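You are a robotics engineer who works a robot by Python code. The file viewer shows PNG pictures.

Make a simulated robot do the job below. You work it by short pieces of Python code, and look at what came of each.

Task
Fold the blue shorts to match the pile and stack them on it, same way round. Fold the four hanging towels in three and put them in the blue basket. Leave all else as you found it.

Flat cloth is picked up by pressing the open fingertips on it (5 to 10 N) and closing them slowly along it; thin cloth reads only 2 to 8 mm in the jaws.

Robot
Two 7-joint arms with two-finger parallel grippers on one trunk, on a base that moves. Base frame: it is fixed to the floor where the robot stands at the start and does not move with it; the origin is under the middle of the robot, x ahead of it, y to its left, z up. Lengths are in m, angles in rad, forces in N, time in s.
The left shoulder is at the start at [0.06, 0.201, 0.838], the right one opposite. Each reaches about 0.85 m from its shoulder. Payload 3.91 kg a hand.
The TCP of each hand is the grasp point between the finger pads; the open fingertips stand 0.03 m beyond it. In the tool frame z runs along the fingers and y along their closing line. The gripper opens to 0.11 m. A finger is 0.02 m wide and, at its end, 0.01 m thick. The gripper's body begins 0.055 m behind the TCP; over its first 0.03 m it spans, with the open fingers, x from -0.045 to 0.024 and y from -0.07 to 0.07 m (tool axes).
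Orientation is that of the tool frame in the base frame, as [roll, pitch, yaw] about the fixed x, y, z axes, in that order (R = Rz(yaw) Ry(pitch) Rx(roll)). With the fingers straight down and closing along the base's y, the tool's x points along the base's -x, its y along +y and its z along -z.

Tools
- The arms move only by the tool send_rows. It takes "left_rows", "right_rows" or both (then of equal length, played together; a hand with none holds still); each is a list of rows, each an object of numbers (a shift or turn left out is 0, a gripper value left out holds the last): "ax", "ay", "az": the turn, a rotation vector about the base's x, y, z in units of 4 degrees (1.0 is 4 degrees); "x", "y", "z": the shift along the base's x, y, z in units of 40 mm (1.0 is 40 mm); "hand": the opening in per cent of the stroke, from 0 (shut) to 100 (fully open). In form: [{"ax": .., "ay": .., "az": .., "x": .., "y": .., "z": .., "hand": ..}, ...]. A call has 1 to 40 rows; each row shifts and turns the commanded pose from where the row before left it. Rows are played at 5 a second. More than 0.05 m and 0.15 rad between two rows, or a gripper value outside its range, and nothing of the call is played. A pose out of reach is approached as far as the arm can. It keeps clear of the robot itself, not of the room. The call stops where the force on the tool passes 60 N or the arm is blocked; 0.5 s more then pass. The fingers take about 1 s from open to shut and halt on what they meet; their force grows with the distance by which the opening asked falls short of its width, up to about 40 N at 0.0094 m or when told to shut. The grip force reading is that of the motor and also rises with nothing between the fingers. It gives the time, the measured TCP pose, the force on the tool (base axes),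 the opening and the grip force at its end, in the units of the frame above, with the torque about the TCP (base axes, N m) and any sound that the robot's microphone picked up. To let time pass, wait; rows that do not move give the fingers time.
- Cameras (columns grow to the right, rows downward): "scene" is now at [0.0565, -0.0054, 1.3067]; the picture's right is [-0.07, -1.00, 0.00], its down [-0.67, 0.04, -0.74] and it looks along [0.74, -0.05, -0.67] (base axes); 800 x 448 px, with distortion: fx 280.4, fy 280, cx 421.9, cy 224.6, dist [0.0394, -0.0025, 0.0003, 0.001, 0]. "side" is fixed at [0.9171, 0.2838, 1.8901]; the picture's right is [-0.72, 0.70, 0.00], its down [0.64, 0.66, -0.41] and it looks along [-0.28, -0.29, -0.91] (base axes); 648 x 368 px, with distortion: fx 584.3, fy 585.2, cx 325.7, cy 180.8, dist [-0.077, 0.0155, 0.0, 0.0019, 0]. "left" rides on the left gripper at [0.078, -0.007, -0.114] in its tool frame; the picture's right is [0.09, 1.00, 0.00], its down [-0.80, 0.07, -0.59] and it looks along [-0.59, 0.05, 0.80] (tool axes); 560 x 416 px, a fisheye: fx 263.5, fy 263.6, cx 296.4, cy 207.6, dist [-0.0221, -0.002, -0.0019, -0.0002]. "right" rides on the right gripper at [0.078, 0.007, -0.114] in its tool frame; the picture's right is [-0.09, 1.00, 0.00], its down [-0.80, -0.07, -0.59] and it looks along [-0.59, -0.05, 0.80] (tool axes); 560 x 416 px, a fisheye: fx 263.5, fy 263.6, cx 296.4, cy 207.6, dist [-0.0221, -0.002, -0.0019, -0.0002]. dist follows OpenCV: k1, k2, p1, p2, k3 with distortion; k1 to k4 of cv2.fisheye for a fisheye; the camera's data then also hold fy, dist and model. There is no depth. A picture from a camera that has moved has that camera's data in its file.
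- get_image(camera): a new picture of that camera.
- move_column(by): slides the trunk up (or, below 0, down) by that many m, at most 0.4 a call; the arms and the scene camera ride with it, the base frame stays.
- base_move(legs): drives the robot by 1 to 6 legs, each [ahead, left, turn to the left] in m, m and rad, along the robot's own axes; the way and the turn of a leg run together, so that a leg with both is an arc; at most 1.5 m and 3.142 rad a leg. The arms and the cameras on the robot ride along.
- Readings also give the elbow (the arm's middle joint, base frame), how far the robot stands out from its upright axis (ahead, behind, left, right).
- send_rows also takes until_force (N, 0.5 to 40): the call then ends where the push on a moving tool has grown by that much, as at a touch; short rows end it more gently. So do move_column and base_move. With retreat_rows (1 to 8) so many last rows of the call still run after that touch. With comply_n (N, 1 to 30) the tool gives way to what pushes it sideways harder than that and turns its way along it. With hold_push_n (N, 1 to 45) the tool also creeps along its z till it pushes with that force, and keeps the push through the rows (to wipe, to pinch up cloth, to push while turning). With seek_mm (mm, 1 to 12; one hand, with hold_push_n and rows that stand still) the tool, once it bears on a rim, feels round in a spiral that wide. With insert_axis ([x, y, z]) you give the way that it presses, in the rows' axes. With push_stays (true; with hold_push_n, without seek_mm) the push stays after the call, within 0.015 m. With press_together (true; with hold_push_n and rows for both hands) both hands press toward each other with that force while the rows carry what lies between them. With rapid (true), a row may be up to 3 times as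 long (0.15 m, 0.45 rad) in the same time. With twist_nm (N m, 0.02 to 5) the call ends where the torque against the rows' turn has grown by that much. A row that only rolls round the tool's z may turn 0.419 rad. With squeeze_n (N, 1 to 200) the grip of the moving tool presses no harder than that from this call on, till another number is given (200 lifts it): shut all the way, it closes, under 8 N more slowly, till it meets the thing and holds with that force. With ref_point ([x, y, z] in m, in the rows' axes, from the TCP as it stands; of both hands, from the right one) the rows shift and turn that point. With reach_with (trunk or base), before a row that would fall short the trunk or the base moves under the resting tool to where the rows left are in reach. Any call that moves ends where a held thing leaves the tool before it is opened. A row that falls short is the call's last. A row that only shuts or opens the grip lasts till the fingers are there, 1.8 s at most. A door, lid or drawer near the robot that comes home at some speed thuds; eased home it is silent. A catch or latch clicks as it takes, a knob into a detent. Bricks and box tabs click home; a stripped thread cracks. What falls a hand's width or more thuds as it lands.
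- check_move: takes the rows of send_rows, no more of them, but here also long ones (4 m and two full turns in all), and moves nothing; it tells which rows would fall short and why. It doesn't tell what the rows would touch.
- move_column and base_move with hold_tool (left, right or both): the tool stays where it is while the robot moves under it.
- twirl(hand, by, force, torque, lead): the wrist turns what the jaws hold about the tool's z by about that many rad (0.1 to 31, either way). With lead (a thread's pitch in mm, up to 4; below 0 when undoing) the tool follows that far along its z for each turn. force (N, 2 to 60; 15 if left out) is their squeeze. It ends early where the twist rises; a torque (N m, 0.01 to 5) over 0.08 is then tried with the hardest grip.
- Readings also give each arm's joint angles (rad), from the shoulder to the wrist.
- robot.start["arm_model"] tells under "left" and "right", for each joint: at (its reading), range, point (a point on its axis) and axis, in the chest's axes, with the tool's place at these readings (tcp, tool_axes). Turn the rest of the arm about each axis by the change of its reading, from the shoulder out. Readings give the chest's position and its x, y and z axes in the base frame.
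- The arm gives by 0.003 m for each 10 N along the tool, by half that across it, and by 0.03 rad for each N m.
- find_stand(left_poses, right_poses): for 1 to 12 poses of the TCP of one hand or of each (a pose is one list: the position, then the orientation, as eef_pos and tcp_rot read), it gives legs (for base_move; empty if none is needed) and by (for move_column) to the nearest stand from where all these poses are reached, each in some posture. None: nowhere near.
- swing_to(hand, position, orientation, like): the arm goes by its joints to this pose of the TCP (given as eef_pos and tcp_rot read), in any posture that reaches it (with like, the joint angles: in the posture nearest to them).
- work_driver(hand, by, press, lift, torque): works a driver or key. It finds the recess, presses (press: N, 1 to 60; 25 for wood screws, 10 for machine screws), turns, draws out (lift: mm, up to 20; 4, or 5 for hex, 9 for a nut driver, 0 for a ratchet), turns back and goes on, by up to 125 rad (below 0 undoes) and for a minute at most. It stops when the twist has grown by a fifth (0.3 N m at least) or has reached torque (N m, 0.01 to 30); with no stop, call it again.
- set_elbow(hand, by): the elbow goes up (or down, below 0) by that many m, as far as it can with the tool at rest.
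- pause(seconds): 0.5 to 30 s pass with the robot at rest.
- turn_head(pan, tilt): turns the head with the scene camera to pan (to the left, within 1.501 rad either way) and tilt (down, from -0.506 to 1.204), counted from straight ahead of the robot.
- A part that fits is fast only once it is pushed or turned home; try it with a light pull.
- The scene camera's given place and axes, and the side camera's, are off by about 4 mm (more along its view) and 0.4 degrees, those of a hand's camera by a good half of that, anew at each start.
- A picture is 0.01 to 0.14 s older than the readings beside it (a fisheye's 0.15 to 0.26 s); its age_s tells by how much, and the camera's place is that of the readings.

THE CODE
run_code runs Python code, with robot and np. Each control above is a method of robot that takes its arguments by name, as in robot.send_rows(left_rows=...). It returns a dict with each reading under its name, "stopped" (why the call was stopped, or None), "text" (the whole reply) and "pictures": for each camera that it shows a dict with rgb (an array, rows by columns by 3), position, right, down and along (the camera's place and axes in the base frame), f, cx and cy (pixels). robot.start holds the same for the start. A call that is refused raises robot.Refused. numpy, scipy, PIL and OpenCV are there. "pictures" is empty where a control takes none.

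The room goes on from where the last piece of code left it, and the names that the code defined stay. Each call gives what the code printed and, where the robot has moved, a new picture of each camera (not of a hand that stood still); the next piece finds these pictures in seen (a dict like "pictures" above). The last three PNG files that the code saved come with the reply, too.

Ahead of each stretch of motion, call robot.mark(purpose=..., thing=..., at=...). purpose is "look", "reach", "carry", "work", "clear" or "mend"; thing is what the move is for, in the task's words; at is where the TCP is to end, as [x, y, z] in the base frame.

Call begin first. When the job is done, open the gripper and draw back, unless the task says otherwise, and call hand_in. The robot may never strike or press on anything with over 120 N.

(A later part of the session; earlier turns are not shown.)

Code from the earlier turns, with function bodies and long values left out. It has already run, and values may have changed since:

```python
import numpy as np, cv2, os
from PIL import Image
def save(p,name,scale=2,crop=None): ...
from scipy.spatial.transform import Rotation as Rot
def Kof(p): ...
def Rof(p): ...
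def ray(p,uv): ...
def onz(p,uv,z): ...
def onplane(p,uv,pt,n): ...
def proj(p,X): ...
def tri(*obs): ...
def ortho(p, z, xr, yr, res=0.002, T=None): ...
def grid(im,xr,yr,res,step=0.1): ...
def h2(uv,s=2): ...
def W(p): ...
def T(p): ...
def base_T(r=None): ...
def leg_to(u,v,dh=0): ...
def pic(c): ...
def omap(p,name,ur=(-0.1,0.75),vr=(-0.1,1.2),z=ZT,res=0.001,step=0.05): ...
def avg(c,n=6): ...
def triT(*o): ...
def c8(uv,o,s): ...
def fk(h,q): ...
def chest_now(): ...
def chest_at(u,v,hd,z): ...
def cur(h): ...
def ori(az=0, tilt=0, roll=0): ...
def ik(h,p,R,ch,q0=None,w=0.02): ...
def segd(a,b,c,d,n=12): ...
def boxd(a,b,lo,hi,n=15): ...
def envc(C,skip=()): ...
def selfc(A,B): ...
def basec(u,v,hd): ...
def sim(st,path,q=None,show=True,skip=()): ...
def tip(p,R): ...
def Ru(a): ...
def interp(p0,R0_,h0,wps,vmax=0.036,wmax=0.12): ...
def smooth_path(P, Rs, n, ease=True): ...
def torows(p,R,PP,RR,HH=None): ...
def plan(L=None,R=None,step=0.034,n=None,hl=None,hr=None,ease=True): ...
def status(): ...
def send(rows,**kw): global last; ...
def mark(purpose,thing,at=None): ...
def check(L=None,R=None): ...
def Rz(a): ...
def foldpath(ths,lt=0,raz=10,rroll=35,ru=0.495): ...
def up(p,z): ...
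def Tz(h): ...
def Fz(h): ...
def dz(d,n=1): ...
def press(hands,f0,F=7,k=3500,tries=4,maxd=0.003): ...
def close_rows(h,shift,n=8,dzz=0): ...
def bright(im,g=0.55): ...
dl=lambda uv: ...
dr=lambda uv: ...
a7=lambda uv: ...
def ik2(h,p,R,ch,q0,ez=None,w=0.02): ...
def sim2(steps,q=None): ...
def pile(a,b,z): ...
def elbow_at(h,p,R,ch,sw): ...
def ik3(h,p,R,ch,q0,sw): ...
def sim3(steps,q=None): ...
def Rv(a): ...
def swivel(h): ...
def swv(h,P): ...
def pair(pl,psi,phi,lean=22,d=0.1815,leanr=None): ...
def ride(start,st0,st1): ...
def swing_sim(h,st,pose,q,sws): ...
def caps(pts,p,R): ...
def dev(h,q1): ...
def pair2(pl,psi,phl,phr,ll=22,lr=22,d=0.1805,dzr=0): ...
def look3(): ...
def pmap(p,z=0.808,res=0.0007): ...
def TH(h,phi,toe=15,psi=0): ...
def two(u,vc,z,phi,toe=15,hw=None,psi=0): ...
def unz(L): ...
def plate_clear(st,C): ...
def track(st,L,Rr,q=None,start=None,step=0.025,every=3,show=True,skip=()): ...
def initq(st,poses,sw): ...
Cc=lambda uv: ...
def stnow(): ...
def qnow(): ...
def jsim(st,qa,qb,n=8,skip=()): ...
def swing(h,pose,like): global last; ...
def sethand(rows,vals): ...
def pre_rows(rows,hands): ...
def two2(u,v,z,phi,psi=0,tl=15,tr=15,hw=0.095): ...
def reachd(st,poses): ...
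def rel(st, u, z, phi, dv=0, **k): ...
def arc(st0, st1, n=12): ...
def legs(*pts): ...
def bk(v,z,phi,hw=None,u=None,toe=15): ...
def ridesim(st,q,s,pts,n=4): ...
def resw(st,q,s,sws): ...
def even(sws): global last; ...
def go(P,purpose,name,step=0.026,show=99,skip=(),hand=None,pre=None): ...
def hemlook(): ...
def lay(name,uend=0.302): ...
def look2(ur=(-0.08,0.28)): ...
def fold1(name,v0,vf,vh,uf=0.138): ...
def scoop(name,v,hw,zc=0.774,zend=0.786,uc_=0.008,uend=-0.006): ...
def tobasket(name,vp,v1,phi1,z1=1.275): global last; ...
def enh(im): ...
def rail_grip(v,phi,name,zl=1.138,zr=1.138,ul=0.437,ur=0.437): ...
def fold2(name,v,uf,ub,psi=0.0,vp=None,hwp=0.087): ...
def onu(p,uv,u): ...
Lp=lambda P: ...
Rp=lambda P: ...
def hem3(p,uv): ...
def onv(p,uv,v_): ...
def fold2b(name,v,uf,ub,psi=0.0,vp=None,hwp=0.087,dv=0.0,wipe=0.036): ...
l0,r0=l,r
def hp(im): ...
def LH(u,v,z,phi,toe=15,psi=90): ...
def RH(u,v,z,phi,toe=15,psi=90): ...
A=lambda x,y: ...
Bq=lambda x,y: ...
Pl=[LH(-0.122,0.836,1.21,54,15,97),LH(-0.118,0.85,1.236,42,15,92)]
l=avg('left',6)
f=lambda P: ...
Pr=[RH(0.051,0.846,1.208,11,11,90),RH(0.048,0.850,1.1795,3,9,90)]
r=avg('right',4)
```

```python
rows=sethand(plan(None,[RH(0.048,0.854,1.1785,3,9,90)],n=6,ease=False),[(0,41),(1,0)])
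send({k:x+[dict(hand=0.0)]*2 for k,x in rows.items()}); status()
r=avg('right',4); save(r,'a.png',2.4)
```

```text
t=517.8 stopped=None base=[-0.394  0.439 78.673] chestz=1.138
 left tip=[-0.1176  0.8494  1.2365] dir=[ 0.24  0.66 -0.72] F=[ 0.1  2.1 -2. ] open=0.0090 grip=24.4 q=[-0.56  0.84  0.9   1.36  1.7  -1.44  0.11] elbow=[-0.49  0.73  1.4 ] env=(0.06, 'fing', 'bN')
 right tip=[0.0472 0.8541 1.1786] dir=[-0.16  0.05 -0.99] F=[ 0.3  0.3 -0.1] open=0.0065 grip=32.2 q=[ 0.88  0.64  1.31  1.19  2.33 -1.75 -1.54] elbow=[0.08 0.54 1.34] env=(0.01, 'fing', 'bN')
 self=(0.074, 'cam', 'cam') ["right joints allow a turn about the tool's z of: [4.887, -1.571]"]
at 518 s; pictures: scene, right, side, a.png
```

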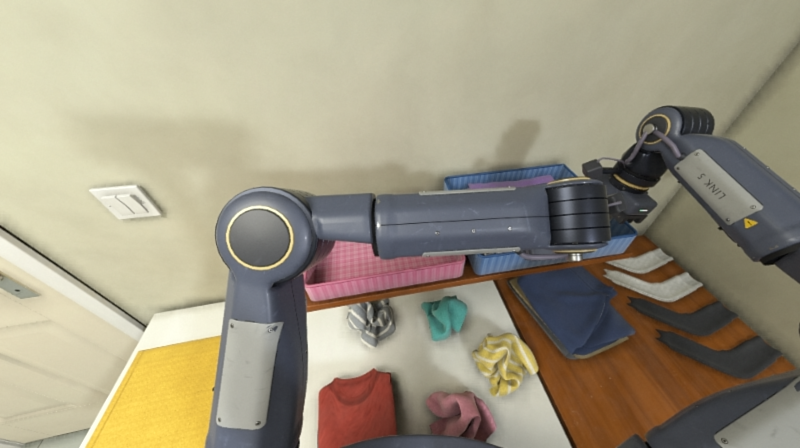

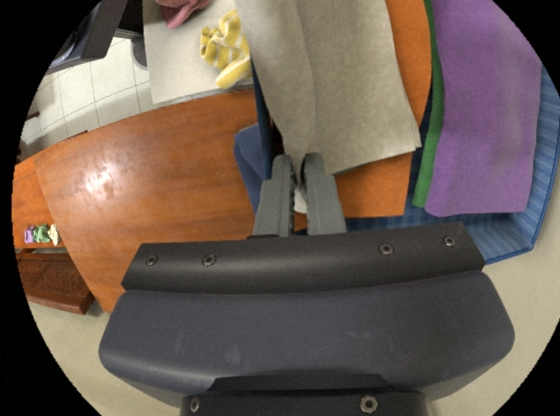

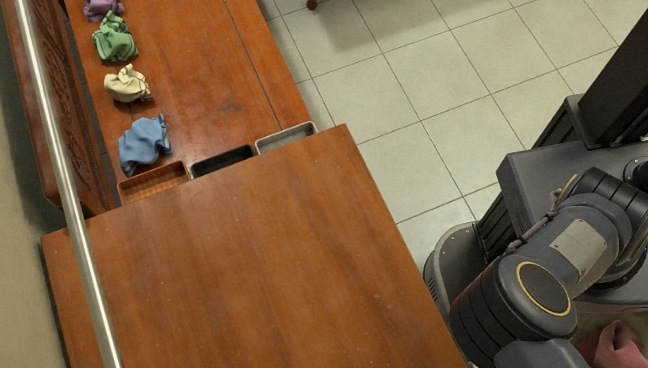

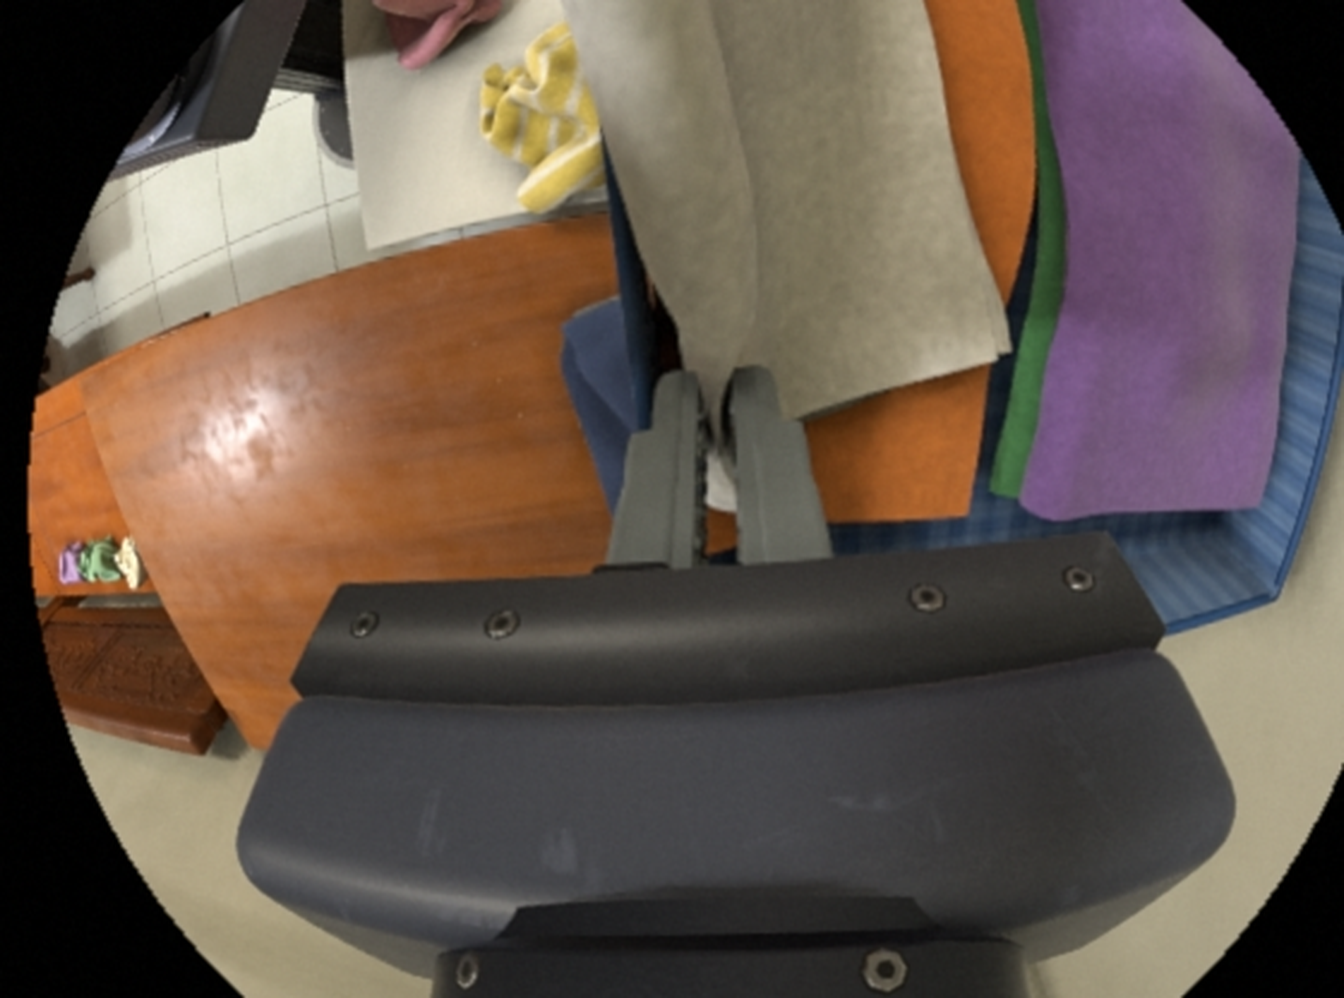

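```python
Pl=[LH(-0.116,0.862,1.258,41,19,91),LH(-0.107,0.905,1.277,40,22,90),LH(-0.105,0.955,1.272,40,22,90)]
Pr=[RH(0.058,0.862,1.228,9,5,90),RH(0.074,0.903,1.283,19,1,90),RH(0.078,0.950,1.285,24,0,90)]
track(stnow(),Pl,Pr,every=2); assert 'every row' in check(Pl,Pr)['text']
print(track.ok)
```

```text
l e0.000 q[-0.5  0.8  0.9  1.3  1.7 -1.4 -0. ] sw51 elz1.39 (0.076, 'sh', 'whitecloths') | r e0.000 q[ 0.9  0.6  1.3  1.1  2.3 -1.8 -1.6] sw70 elz1.35 (0.048, 'fing', 'bN') | (0.062, 'cam', 'cam')
l e0.000 q[-0.5  0.9  1.   1.2  1.7 -1.3 -0.1] sw54 elz1.39 (0.076, 'sh', 'whitecloths') | r e0.000 q[ 0.8  0.6  1.3  1.   2.3 -1.8 -1.6] sw72 elz1.36 (0.091, 'fing', 'bN') | (0.046, 'cam', 'cam')
l e0.000 q[-0.5  0.9  1.   1.1  1.7 -1.3 -0.2] sw56 elz1.38 (0.076, 'sh', 'whitecloths') | r e0.000 q[ 0.7  0.6  1.3  0.9  2.2 -1.7 -1.7] sw74 elz1.36 (0.099, 'sh', 'whitecloths') | (0.043, 'cam', 'cam')
l e0.000 q[-0.4  0.9  0.9  1.   1.7 -1.3 -0.3] sw58 elz1.37 (0.076, 'sh', 'whitecloths') | r e0.000 q[ 0.6  0.7  1.3  0.8  2.1 -1.7 -1.7] sw77 elz1.35 (0.099, 'sh', 'whitecloths') | (0.045, 'cam', 'cam')
   WORST env (0.029, 'fing', 'bN', 'right') self (0.043, 'cam', 'cam') plate 0.33 err 0.000 joint margin 0.24
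every row is in reach
True
at 518 s; pictures: scene, side
```

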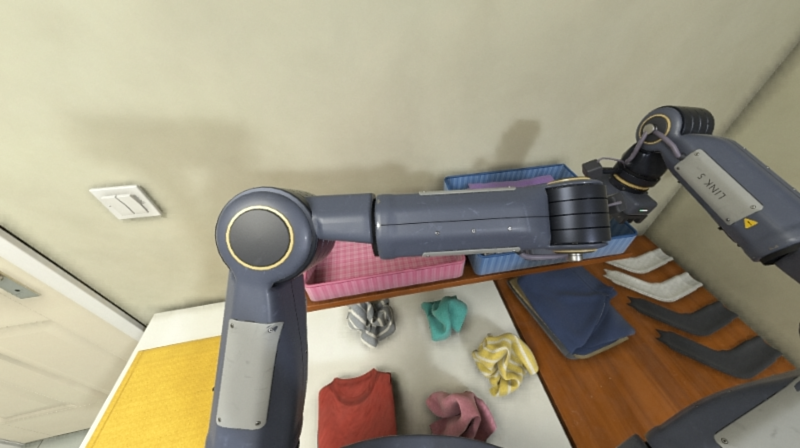

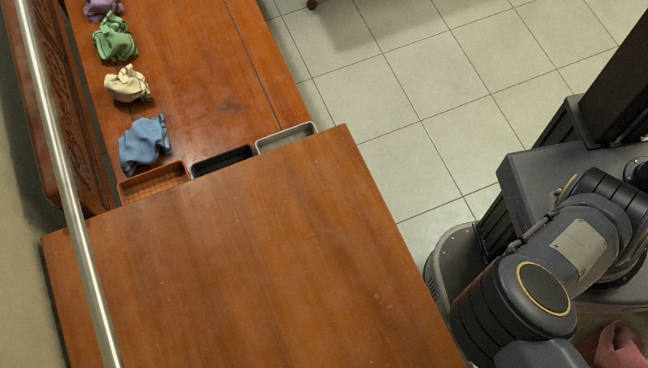

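```python
from scipy.interpolate import PchipInterpolator
def sync(Pl,Pr,n,ts=None):
    out={}; tips={}
    for h,P in (('left',Pl),('right',Pr)):
        p0,R0=cur(h); ps=np.array([p0]+[w[0] for w in P]); rv=np.array([Rot.from_matrix(R@R0.T).as_rotvec() for R in [R0]+[w[1] for w in P]])
        t=np.array(ts if ts is not None else np.linspace(0,1,len(ps))); s=np.linspace(0,1,n+1)[1:]; s=0.5*s+0.5*(3*s**2-2*s**3)
        PP=PchipInterpolator(t,ps)(s); RR=[Rot.from_rotvec(x).as_matrix()@R0 for x in PchipInterpolator(t,rv)(s)]
        out[h+'_rows']=torows(p0,R0,list(PP),RR); tips[h]=np.array([p+0.03*R[:,2] for p,R in zip(PP,RR)])
    print('gap',np.round(np.linalg.norm(tips['left']-tips['right'],axis=1),3))
    return out
rows=sync(Pl,Pr,12)
assert 'every row' in robot.check_move(**rows)['text']
mark('mend','white towel',Pl[-1][0]); send(rows); status()
l=avg('left',3); r=avg('right',3)
Image.fromarray(np.hstack([omap(l,None,(-0.22,0.2),(0.8,1.15),z=1.175,res=0.0005),omap(r,None,(-0.22,0.2),(0.8,1.15),z=1.175,res=0.0005)])).save('a.png')
save(np.hstack([enh(l['rgb'][0:250,200:440]),enh(r['rgb'][0:250,160:400])]),'b.png',3.5)
```

```text
gap [0.175 0.175 0.175 0.176 0.177 0.179 0.18  0.181 0.182 0.183 0.183 0.184]
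t=520.7 stopped=None base=[-0.394  0.439 78.673] chestz=1.138
 left tip=[-0.1044  0.9553  1.2714] dir=[ 0.37  0.59 -0.71] F=[ 2.1  2.  -1.6] open=0.0086 grip=23.9 q=[-0.42  0.91  0.96  1.07  1.72 -1.28 -0.26] elbow=[-0.5   0.77  1.37] env=(0.076, 'sh', 'whitecloths')
 right tip=[0.0772 0.9502 1.2852] dir=[-0.    0.4  -0.91] F=[-2.3  0.2 -0.8] open=0.0058 grip=29.2 q=[ 0.61  0.64  1.28  0.83  2.12 -1.65 -1.65] elbow=[0.05 0.58 1.35] env=(0.099, 'sh', 'whitecloths')
 self=(0.043, 'cam', 'cam') ["left joints allow a turn about the tool's z of: [2.618, -3.316]", "right joints allow a turn about the tool's z of: [4.712, -1.396]"]
at 521 s; pictures: scene, right, left, side, a.png, b.png
```

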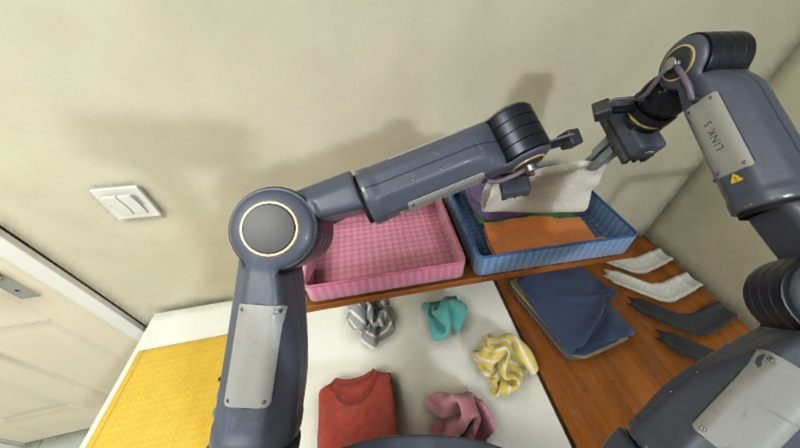

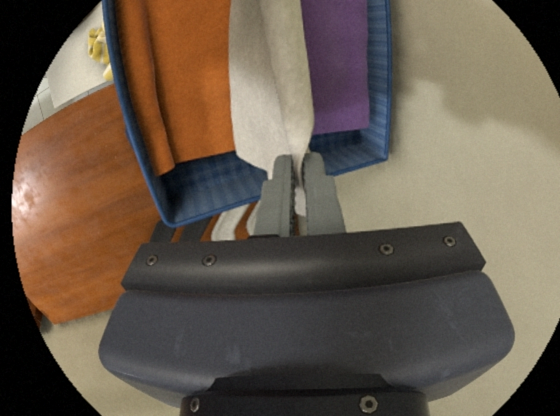

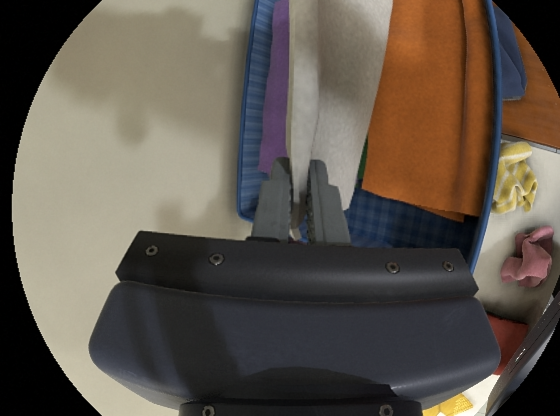

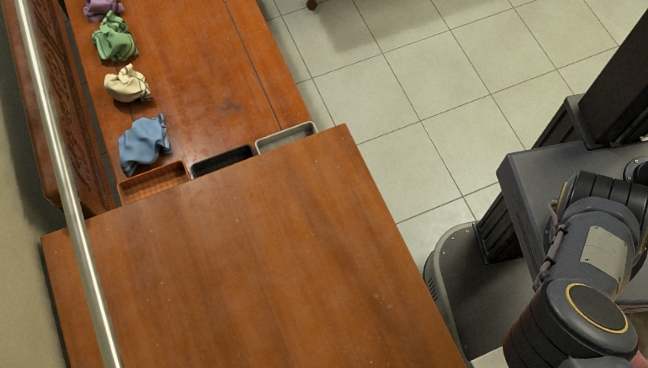

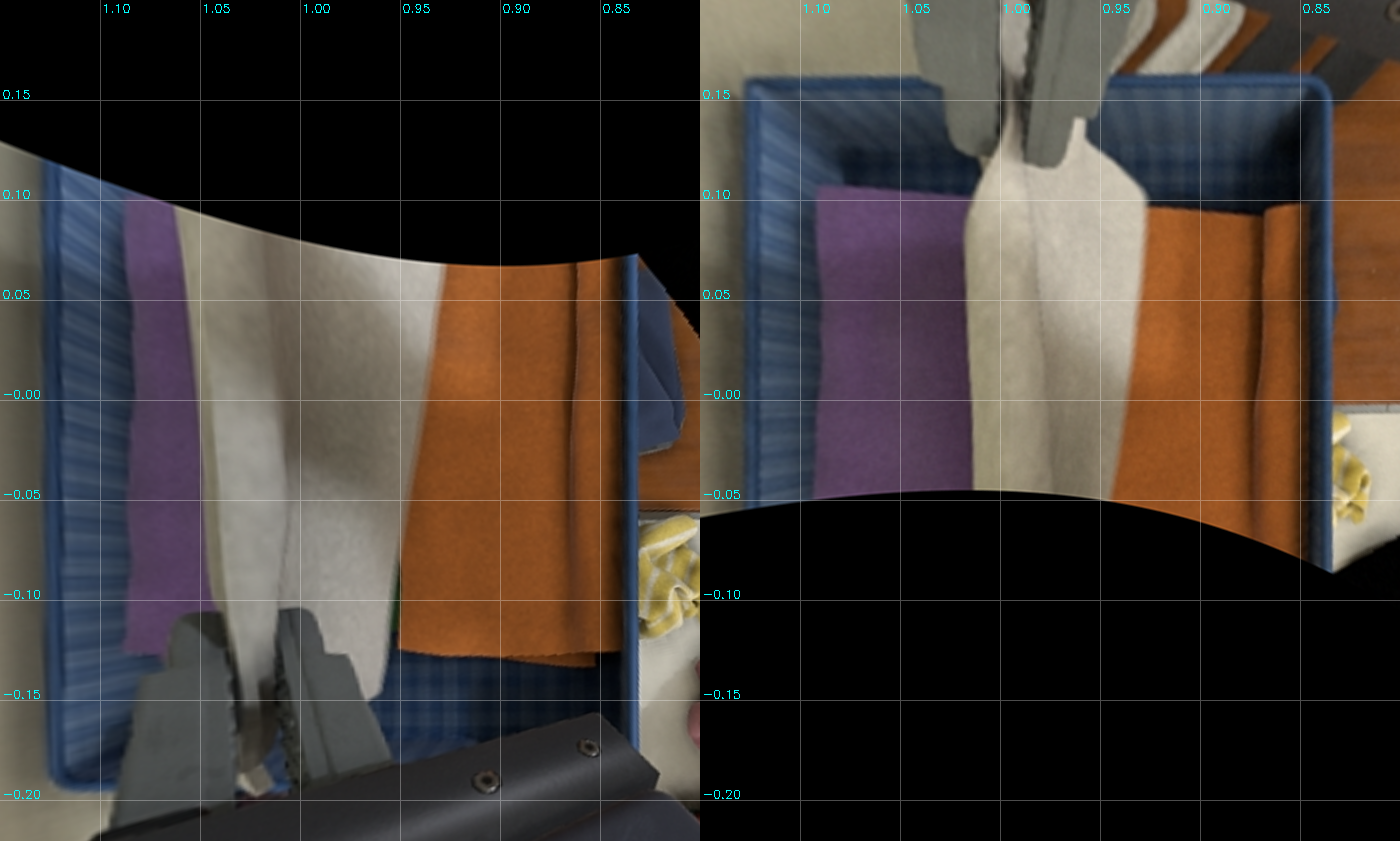

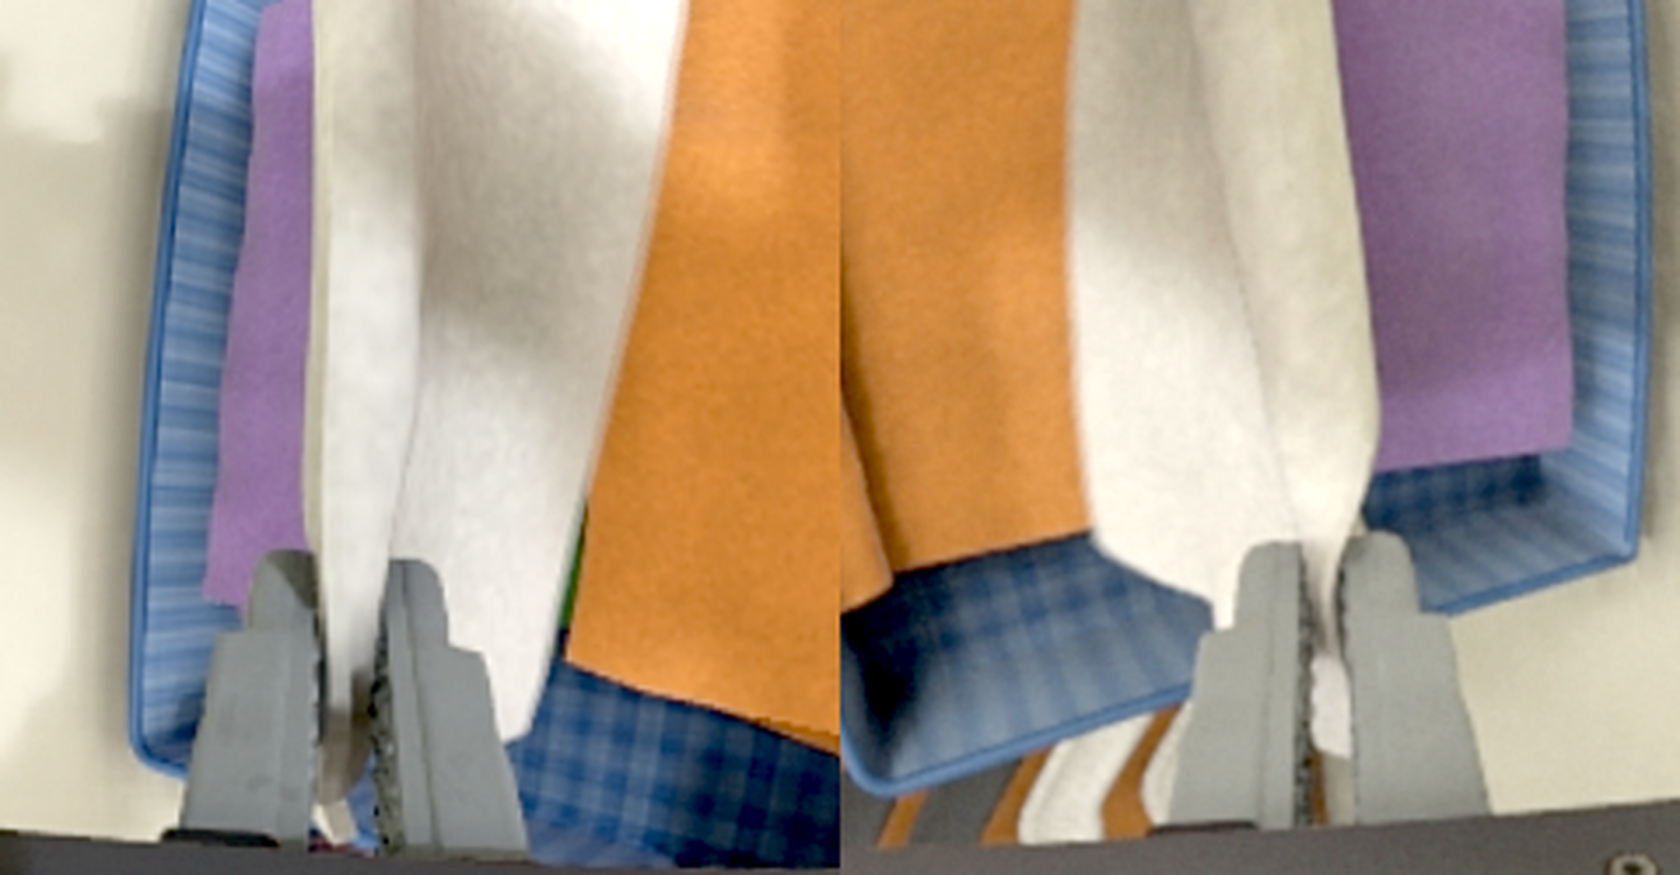

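```python
a=avg('scene',10); save(enh(a['rgb'][145:235,470:620]),'a.png',10)
r=avg('right',8); l=avg('left',8)
save(enh(r['rgb'][90:240,210:350]),'b.png',6)
```

```text
at 522 s; pictures: a.png, b.png
```

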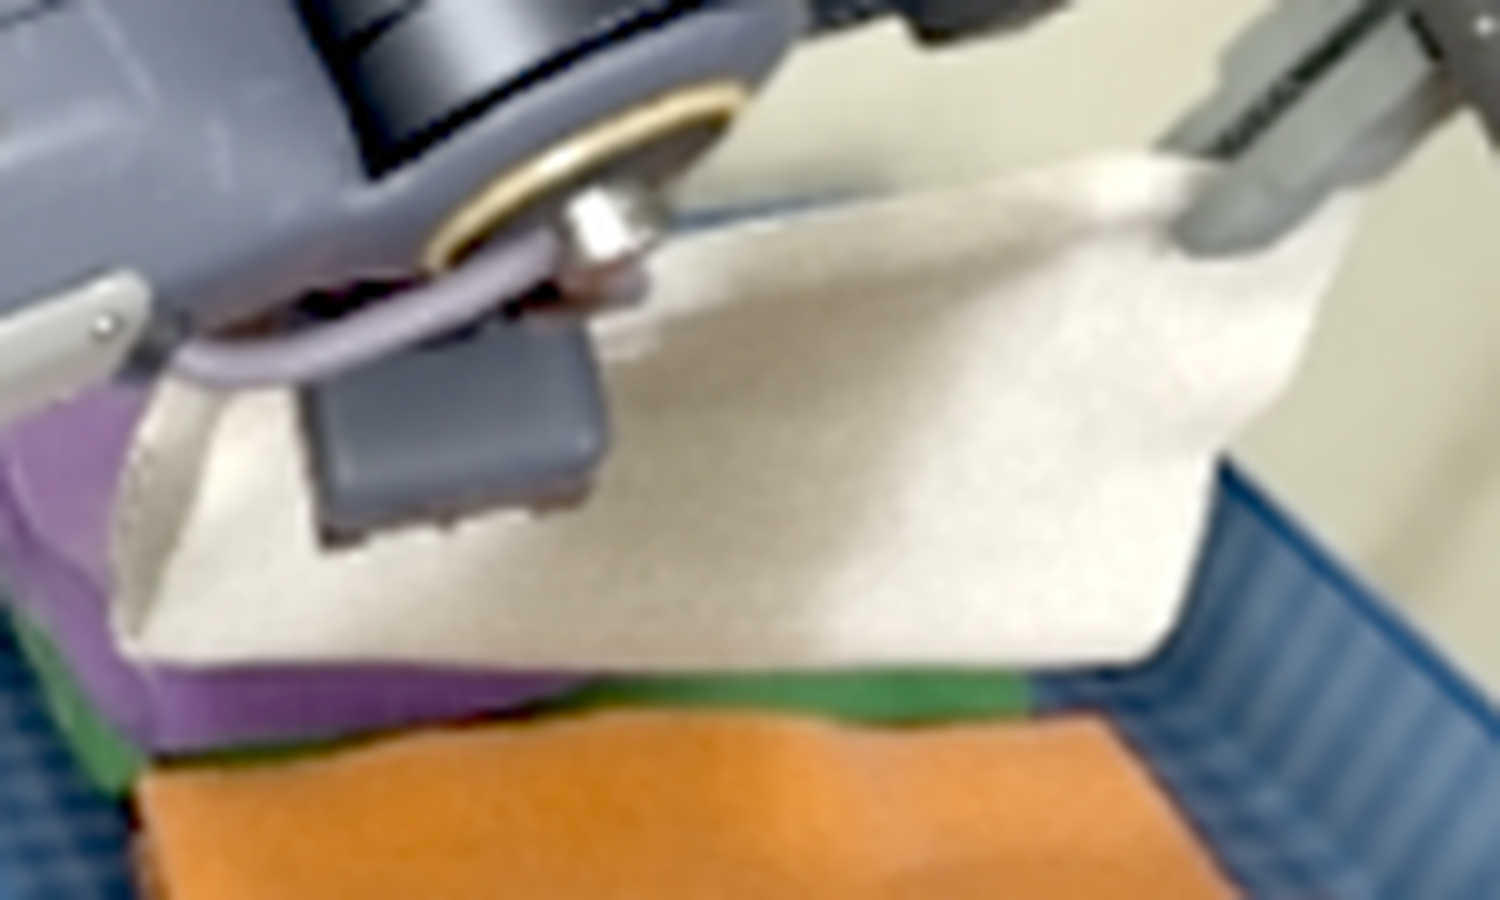

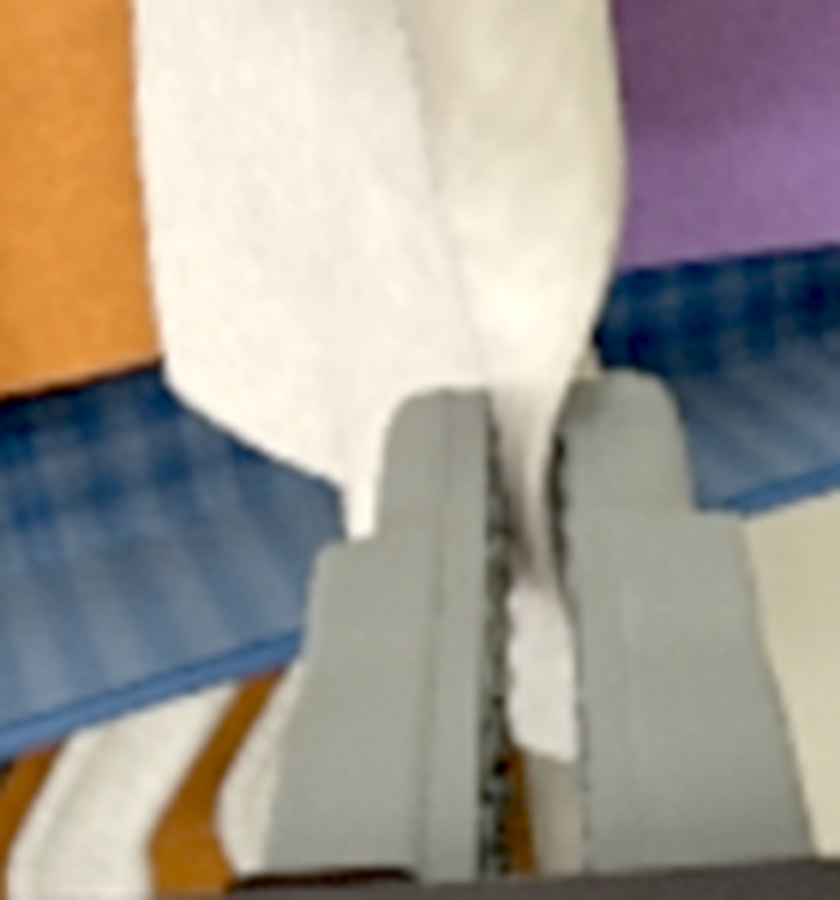

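```python
Pl=[LH(-0.105,v_,z,p,22,90) for v_,z,p in ((0.964,1.268,40),(0.960,1.246,39),(0.940,1.226,37),(0.915,1.197,35),(0.895,1.175,34),(0.883,1.163,33))]
Pr=[RH(0.079,v_,z,p,2,90) for v_,z,p in ((0.986,1.282,26),(0.980,1.260,26),(0.951,1.240,25),(0.916,1.207,24),(0.888,1.178,23),(0.872,1.163,22))]
track(stnow(),Pl,Pr,every=3)
rows=sync(Pl,Pr,17,ts=[0,0.17,0.31,0.5,0.72,0.89,1])
assert 'every row' in robot.check_move(**rows)['text']
mark('mend','white towel',Pl[-1][0]); send(rows); status()
l=avg('left',3); r=avg('right',3)
Image.fromarray(np.hstack([omap(l,None,(-0.22,0.2),(0.8,1.15),z=1.158,res=0.0005),omap(r,None,(-0.22,0.2),(0.8,1.15),z=1.158,res=0.0005)])).save('a.png')
```

```text
l e0.000 q[-0.4  0.9  1.   1.   1.7 -1.3 -0.3] sw59 elz1.36 (0.077, 'sh', 'whitecloths') | r e0.000 q[ 0.5  0.7  1.2  0.7  2.1 -1.7 -1.7] sw80 elz1.34 (0.1, 'sh', 'whitecloths') | (0.057, 'cam', 'cam')
l e0.000 q[-0.4  0.9  1.   1.2  1.7 -1.2 -0.2] sw58 elz1.36 (0.075, 'body', 'bN') | r e0.000 q[ 0.7  0.7  1.3  0.9  2.1 -1.5 -1.7] sw76 elz1.34 (0.1, 'sh', 'whitecloths') | (0.057, 'cam', 'cam')
l e0.000 q[-0.4  0.9  1.   1.3  1.7 -1.2 -0. ] sw56 elz1.36 (0.045, 'body', 'bN') | r e0.000 q[ 1.   0.6  1.4  1.2  2.2 -1.4 -1.6] sw71 elz1.34 (0.072, 'fing', 'bN') | (0.047, 'cam', 'cam')
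l e0.000 q[-0.4  0.9  0.9  1.4  1.7 -1.2  0.1] sw55 elz1.36 (0.02, 'fing', 'bN') | r e0.000 q[ 1.2  0.6  1.5  1.4  2.2 -1.3 -1.6] sw67 elz1.34 (0.015, 'fing', 'bN') | (0.042, 'cam', 'cam')
   WORST env (0.015, 'fing', 'bN', 'right') self (0.042, 'cam', 'cam') plate 0.293 err 0.000 joint margin 0.34
gap [0.183 0.184 0.185 0.186 0.186 0.186 0.185 0.185 0.185 0.185 0.184 0.184 0.184 0.184 0.184 0.184 0.184]
t=525.9 stopped=None base=[-0.394  0.439 78.673] chestz=1.138
 left tip=[-0.1051  0.8833  1.1641] dir=[ 0.38  0.51 -0.77] F=[ 4.1  1.6 -1.7] open=0.0086 grip=24.4 q=[-0.35  0.92  0.96  1.45  1.69 -1.18  0.08] elbow=[-0.51  0.78  1.36] env=(0.021, 'fing', 'bN')
 right tip=[0.0785 0.8727 1.1628] dir=[-0.04  0.38 -0.92] F=[-4.6  0.7 -0.3] open=0.0058 grip=29.5 q=[ 1.2   0.57  1.48  1.47  2.26 -1.29 -1.57] elbow=[0.09 0.47 1.35] env=(0.016, 'fing', 'bN')
 self=(0.042, 'cam', 'cam') ["left joints allow a turn about the tool's z of: [2.967, -2.967]", "right joints allow a turn about the tool's z of: [4.887, -1.571]"]
at 526 s; pictures: scene, right, left, side, a.png
```

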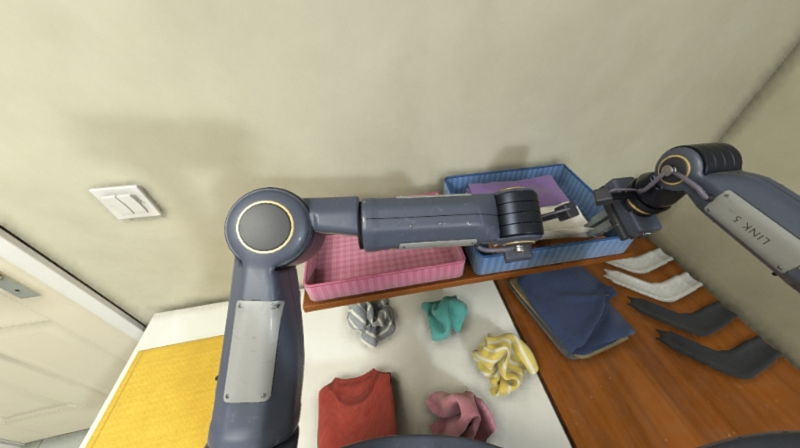

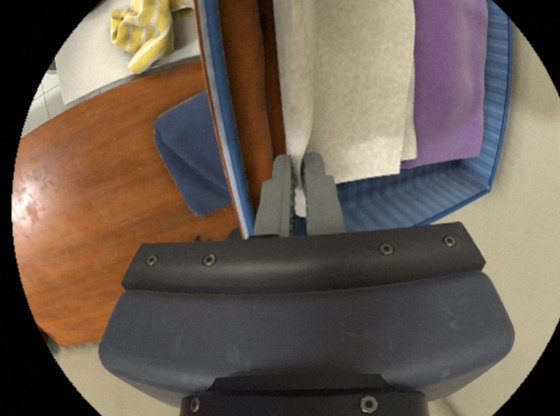

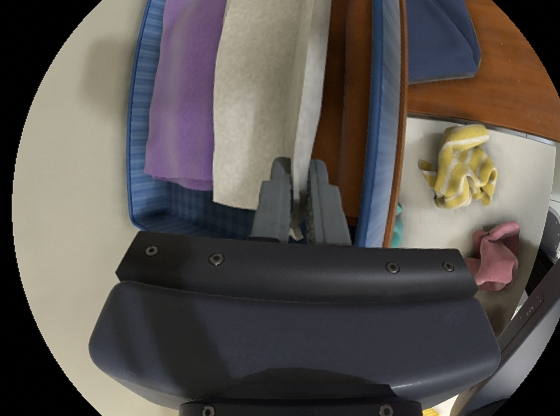

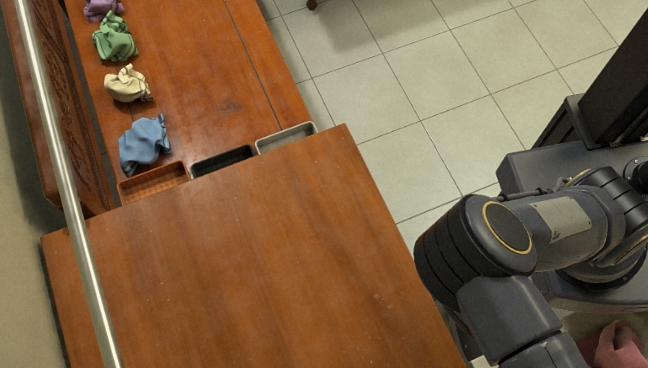

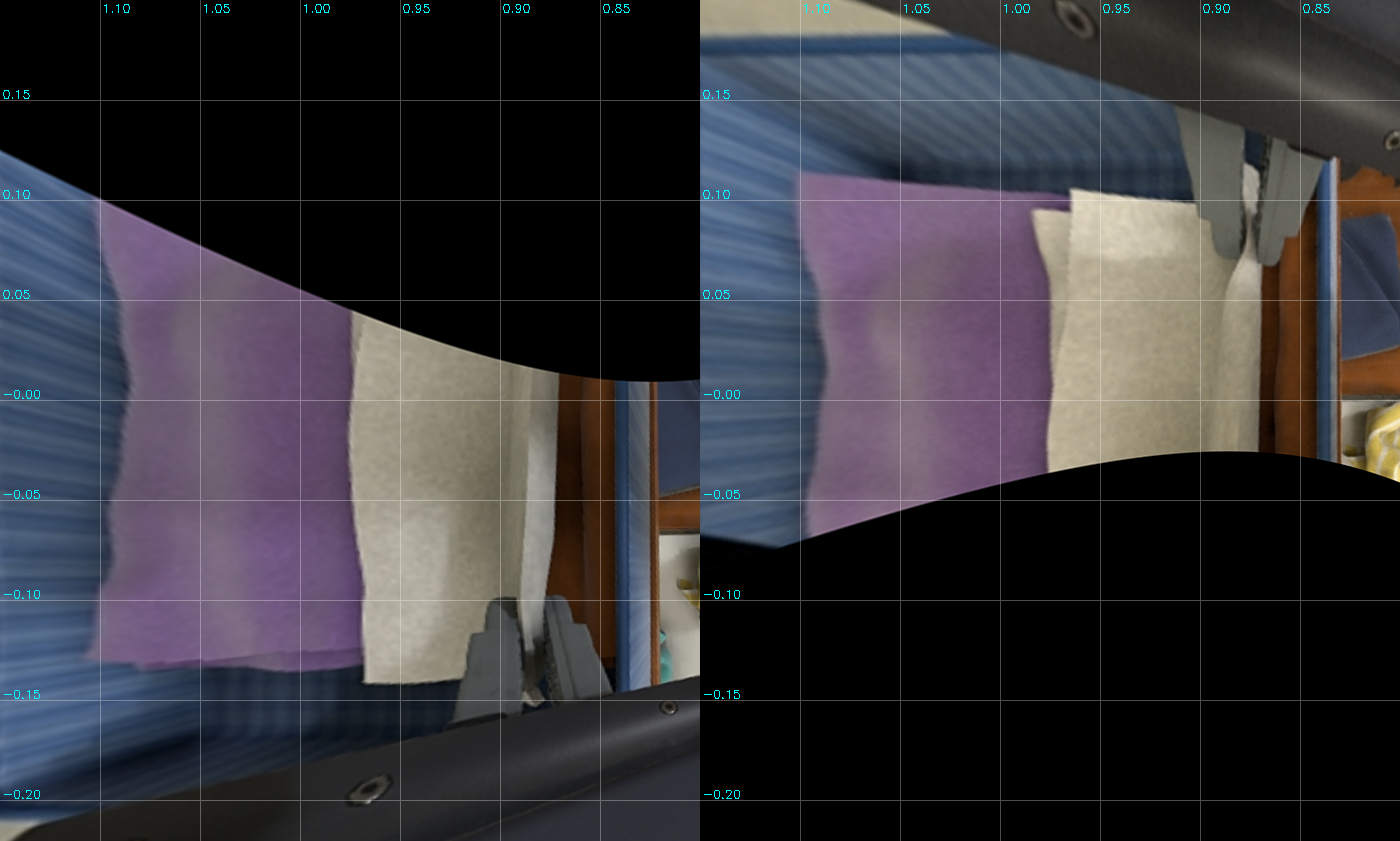

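```python
Pl=[LH(-0.105,0.883+0.015,1.164+0.0095,33,22,90)]; Pr=[RH(0.079,0.872+0.0175,1.163+0.007,22,2,90)]
rows=plan(Pl,Pr,n=4,ease=False)
for k in rows:
    rows[k]=[dict(hand=14.0)]+rows[k]
    for r_,hh in zip(rows[k][1:],(23,32,42,42)): r_['hand']=float(hh)
mark('clear','white towel',Pl[-1][0]); send(rows); status()
l=avg('left',3); r=avg('right',3)
save(np.hstack([enh(l['rgb'][0:250,180:420]),enh(r['rgb'][0:250,190:430])]),'b.png',3.5)
```

```text
t=533.1 stopped=None base=[-0.394  0.439 78.673] chestz=1.138
 left tip=[-0.1059  0.8973  1.1729] dir=[ 0.37  0.5  -0.78] F=[-0.4  1.9 -1.3] open=0.0464 grip=0.1 q=[-0.35  0.93  0.96  1.39  1.72 -1.2   0.02] elbow=[-0.51  0.78  1.36] env=(0.029, 'body', 'bN')
 right tip=[0.0804 0.8885 1.1695] dir=[-0.03  0.37 -0.93] F=[-0.   0.1 -0.8] open=0.0457 grip=0.0 q=[ 1.1   0.6   1.42  1.39  2.23 -1.34 -1.57] elbow=[0.09 0.49 1.34] env=(0.033, 'fing', 'bN')
 self=(0.043, 'cam', 'cam') ["left joints allow a turn about the tool's z of: [2.967, -2.967]", "right joints allow a turn about the tool's z of: [4.887, -1.571]"]
at 533 s; pictures: scene, right, left, side, b.png
```

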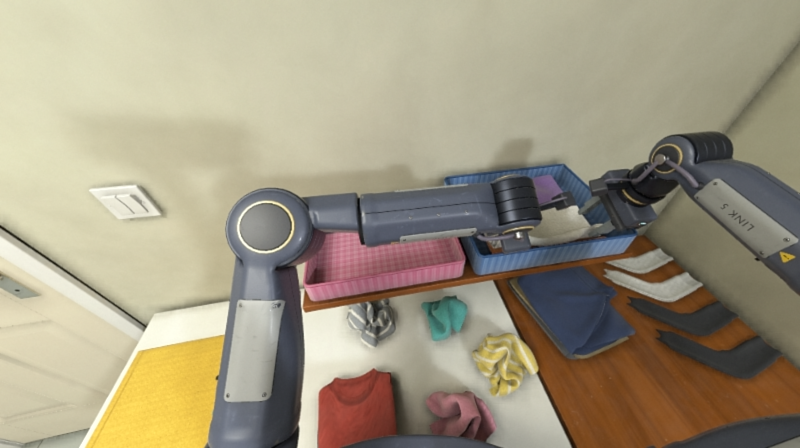

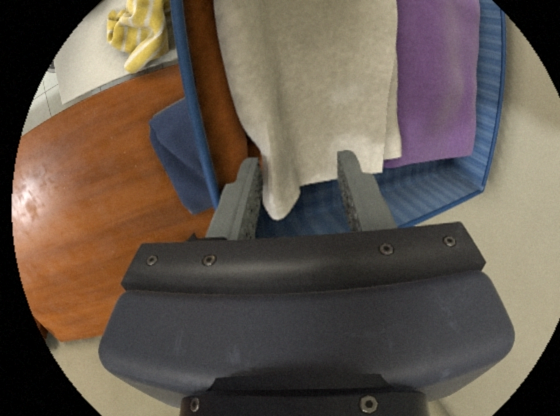

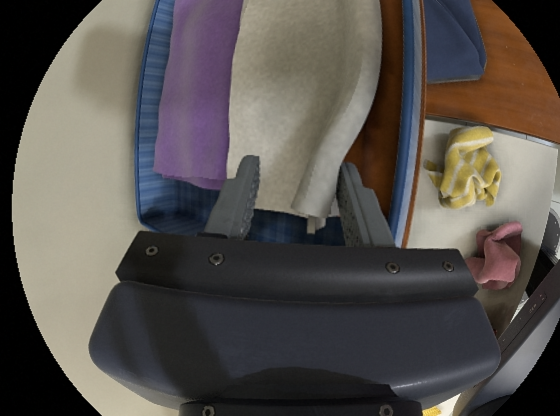

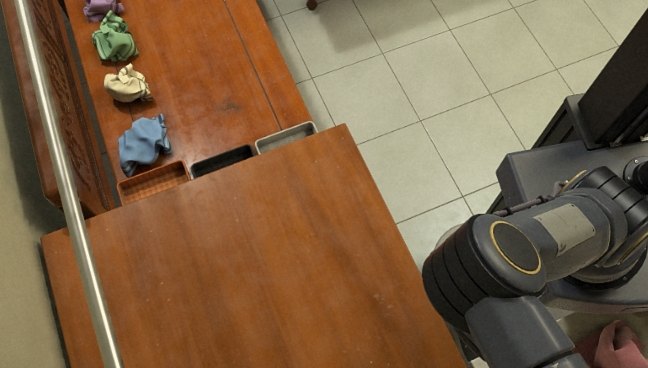

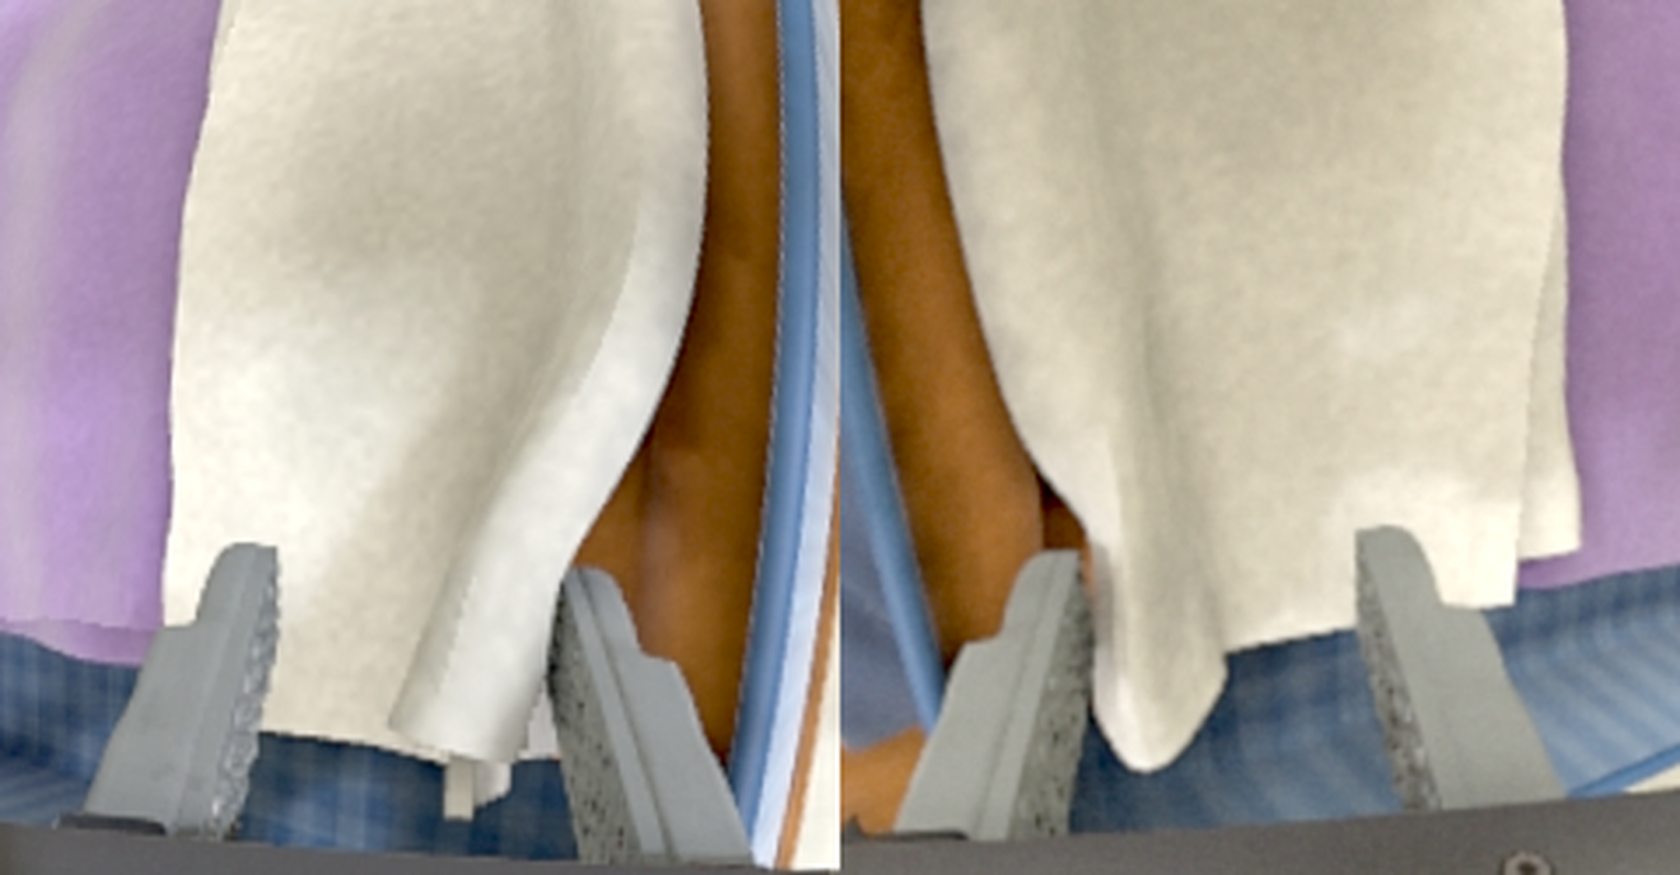

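```python
Pl=[LH(-0.107,0.873,1.205,33,22,90),LH(-0.112,0.850,1.245,36,21,90)]; Pr=[RH(0.080,0.871,1.204,22,3,90),RH(0.080,0.850,1.245,28,6,90)]
track(stnow(),Pl,Pr,every=3)
rows=sync(Pl,Pr,9,ts=[0,0.58,1])
assert 'every row' in robot.check_move(**rows)['text']
mark('clear','white towel',Pl[-1][0]); send(rows); status()
l=avg('left',3); r=avg('right',3)
Image.fromarray(np.hstack([omap(l,None,(-0.22,0.2),(0.8,1.15),z=1.16,res=0.0005),omap(r,None,(-0.22,0.2),(0.8,1.15),z=1.16,res=0.0005)])).save('a.png')
```

```text
l e0.000 q[-0.4  0.9  1.   1.3  1.7 -1.3  0. ] sw56 elz1.37 (0.036, 'fing', 'bN') | r e0.000 q[ 1.1  0.6  1.5  1.3  2.3 -1.4 -1.6] sw68 elz1.35 (0.036, 'fing', 'bN') | (0.049, 'cam', 'cam')
l e0.000 q[-0.5  0.8  1.   1.3  1.8 -1.3  0. ] sw54 elz1.39 (0.069, 'fing', 'bN') | r e0.000 q[ 1.3  0.5  1.7  1.3  2.4 -1.4 -1.7] sw71 elz1.36 (0.07, 'fing', 'bN') | (0.057, 'cam', 'cam')
   WORST env (0.032, 'fing', 'bN', 'right') self (0.046, 'cam', 'cam') plate 0.312 err 0.000 joint margin 0.47
gap [0.186 0.186 0.186 0.187 0.187 0.188 0.189 0.191 0.192]
t=535.4 stopped=None base=[-0.394  0.439 78.673] chestz=1.138
 left tip=[-0.1119  0.8505  1.2447] dir=[ 0.36  0.54 -0.76] F=[-0.9  2.  -1.3] open=0.0464 grip=0.0 q=[-0.45  0.82  1.    1.36  1.78 -1.34  0.02] elbow=[-0.51  0.75  1.39] env=(0.068, 'fing', 'bN')
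 right tip=[0.0802 0.851  1.2449] dir=[-0.1   0.46 -0.88] F=[-0.3  0.7 -1. ] open=0.0457 grip=0.0 q=[ 1.34  0.51  1.67  1.34  2.4  -1.4  -1.68] elbow=[0.07 0.44 1.36] env=(0.07, 'fing', 'bN')
 self=(0.057, 'cam', 'cam') ["left joints allow a turn about the tool's z of: [2.967, -2.967]", "right joints allow a turn about the tool's z of: [4.887, -1.571]"]
at 535 s; pictures: scene, right, left, side, a.png
```

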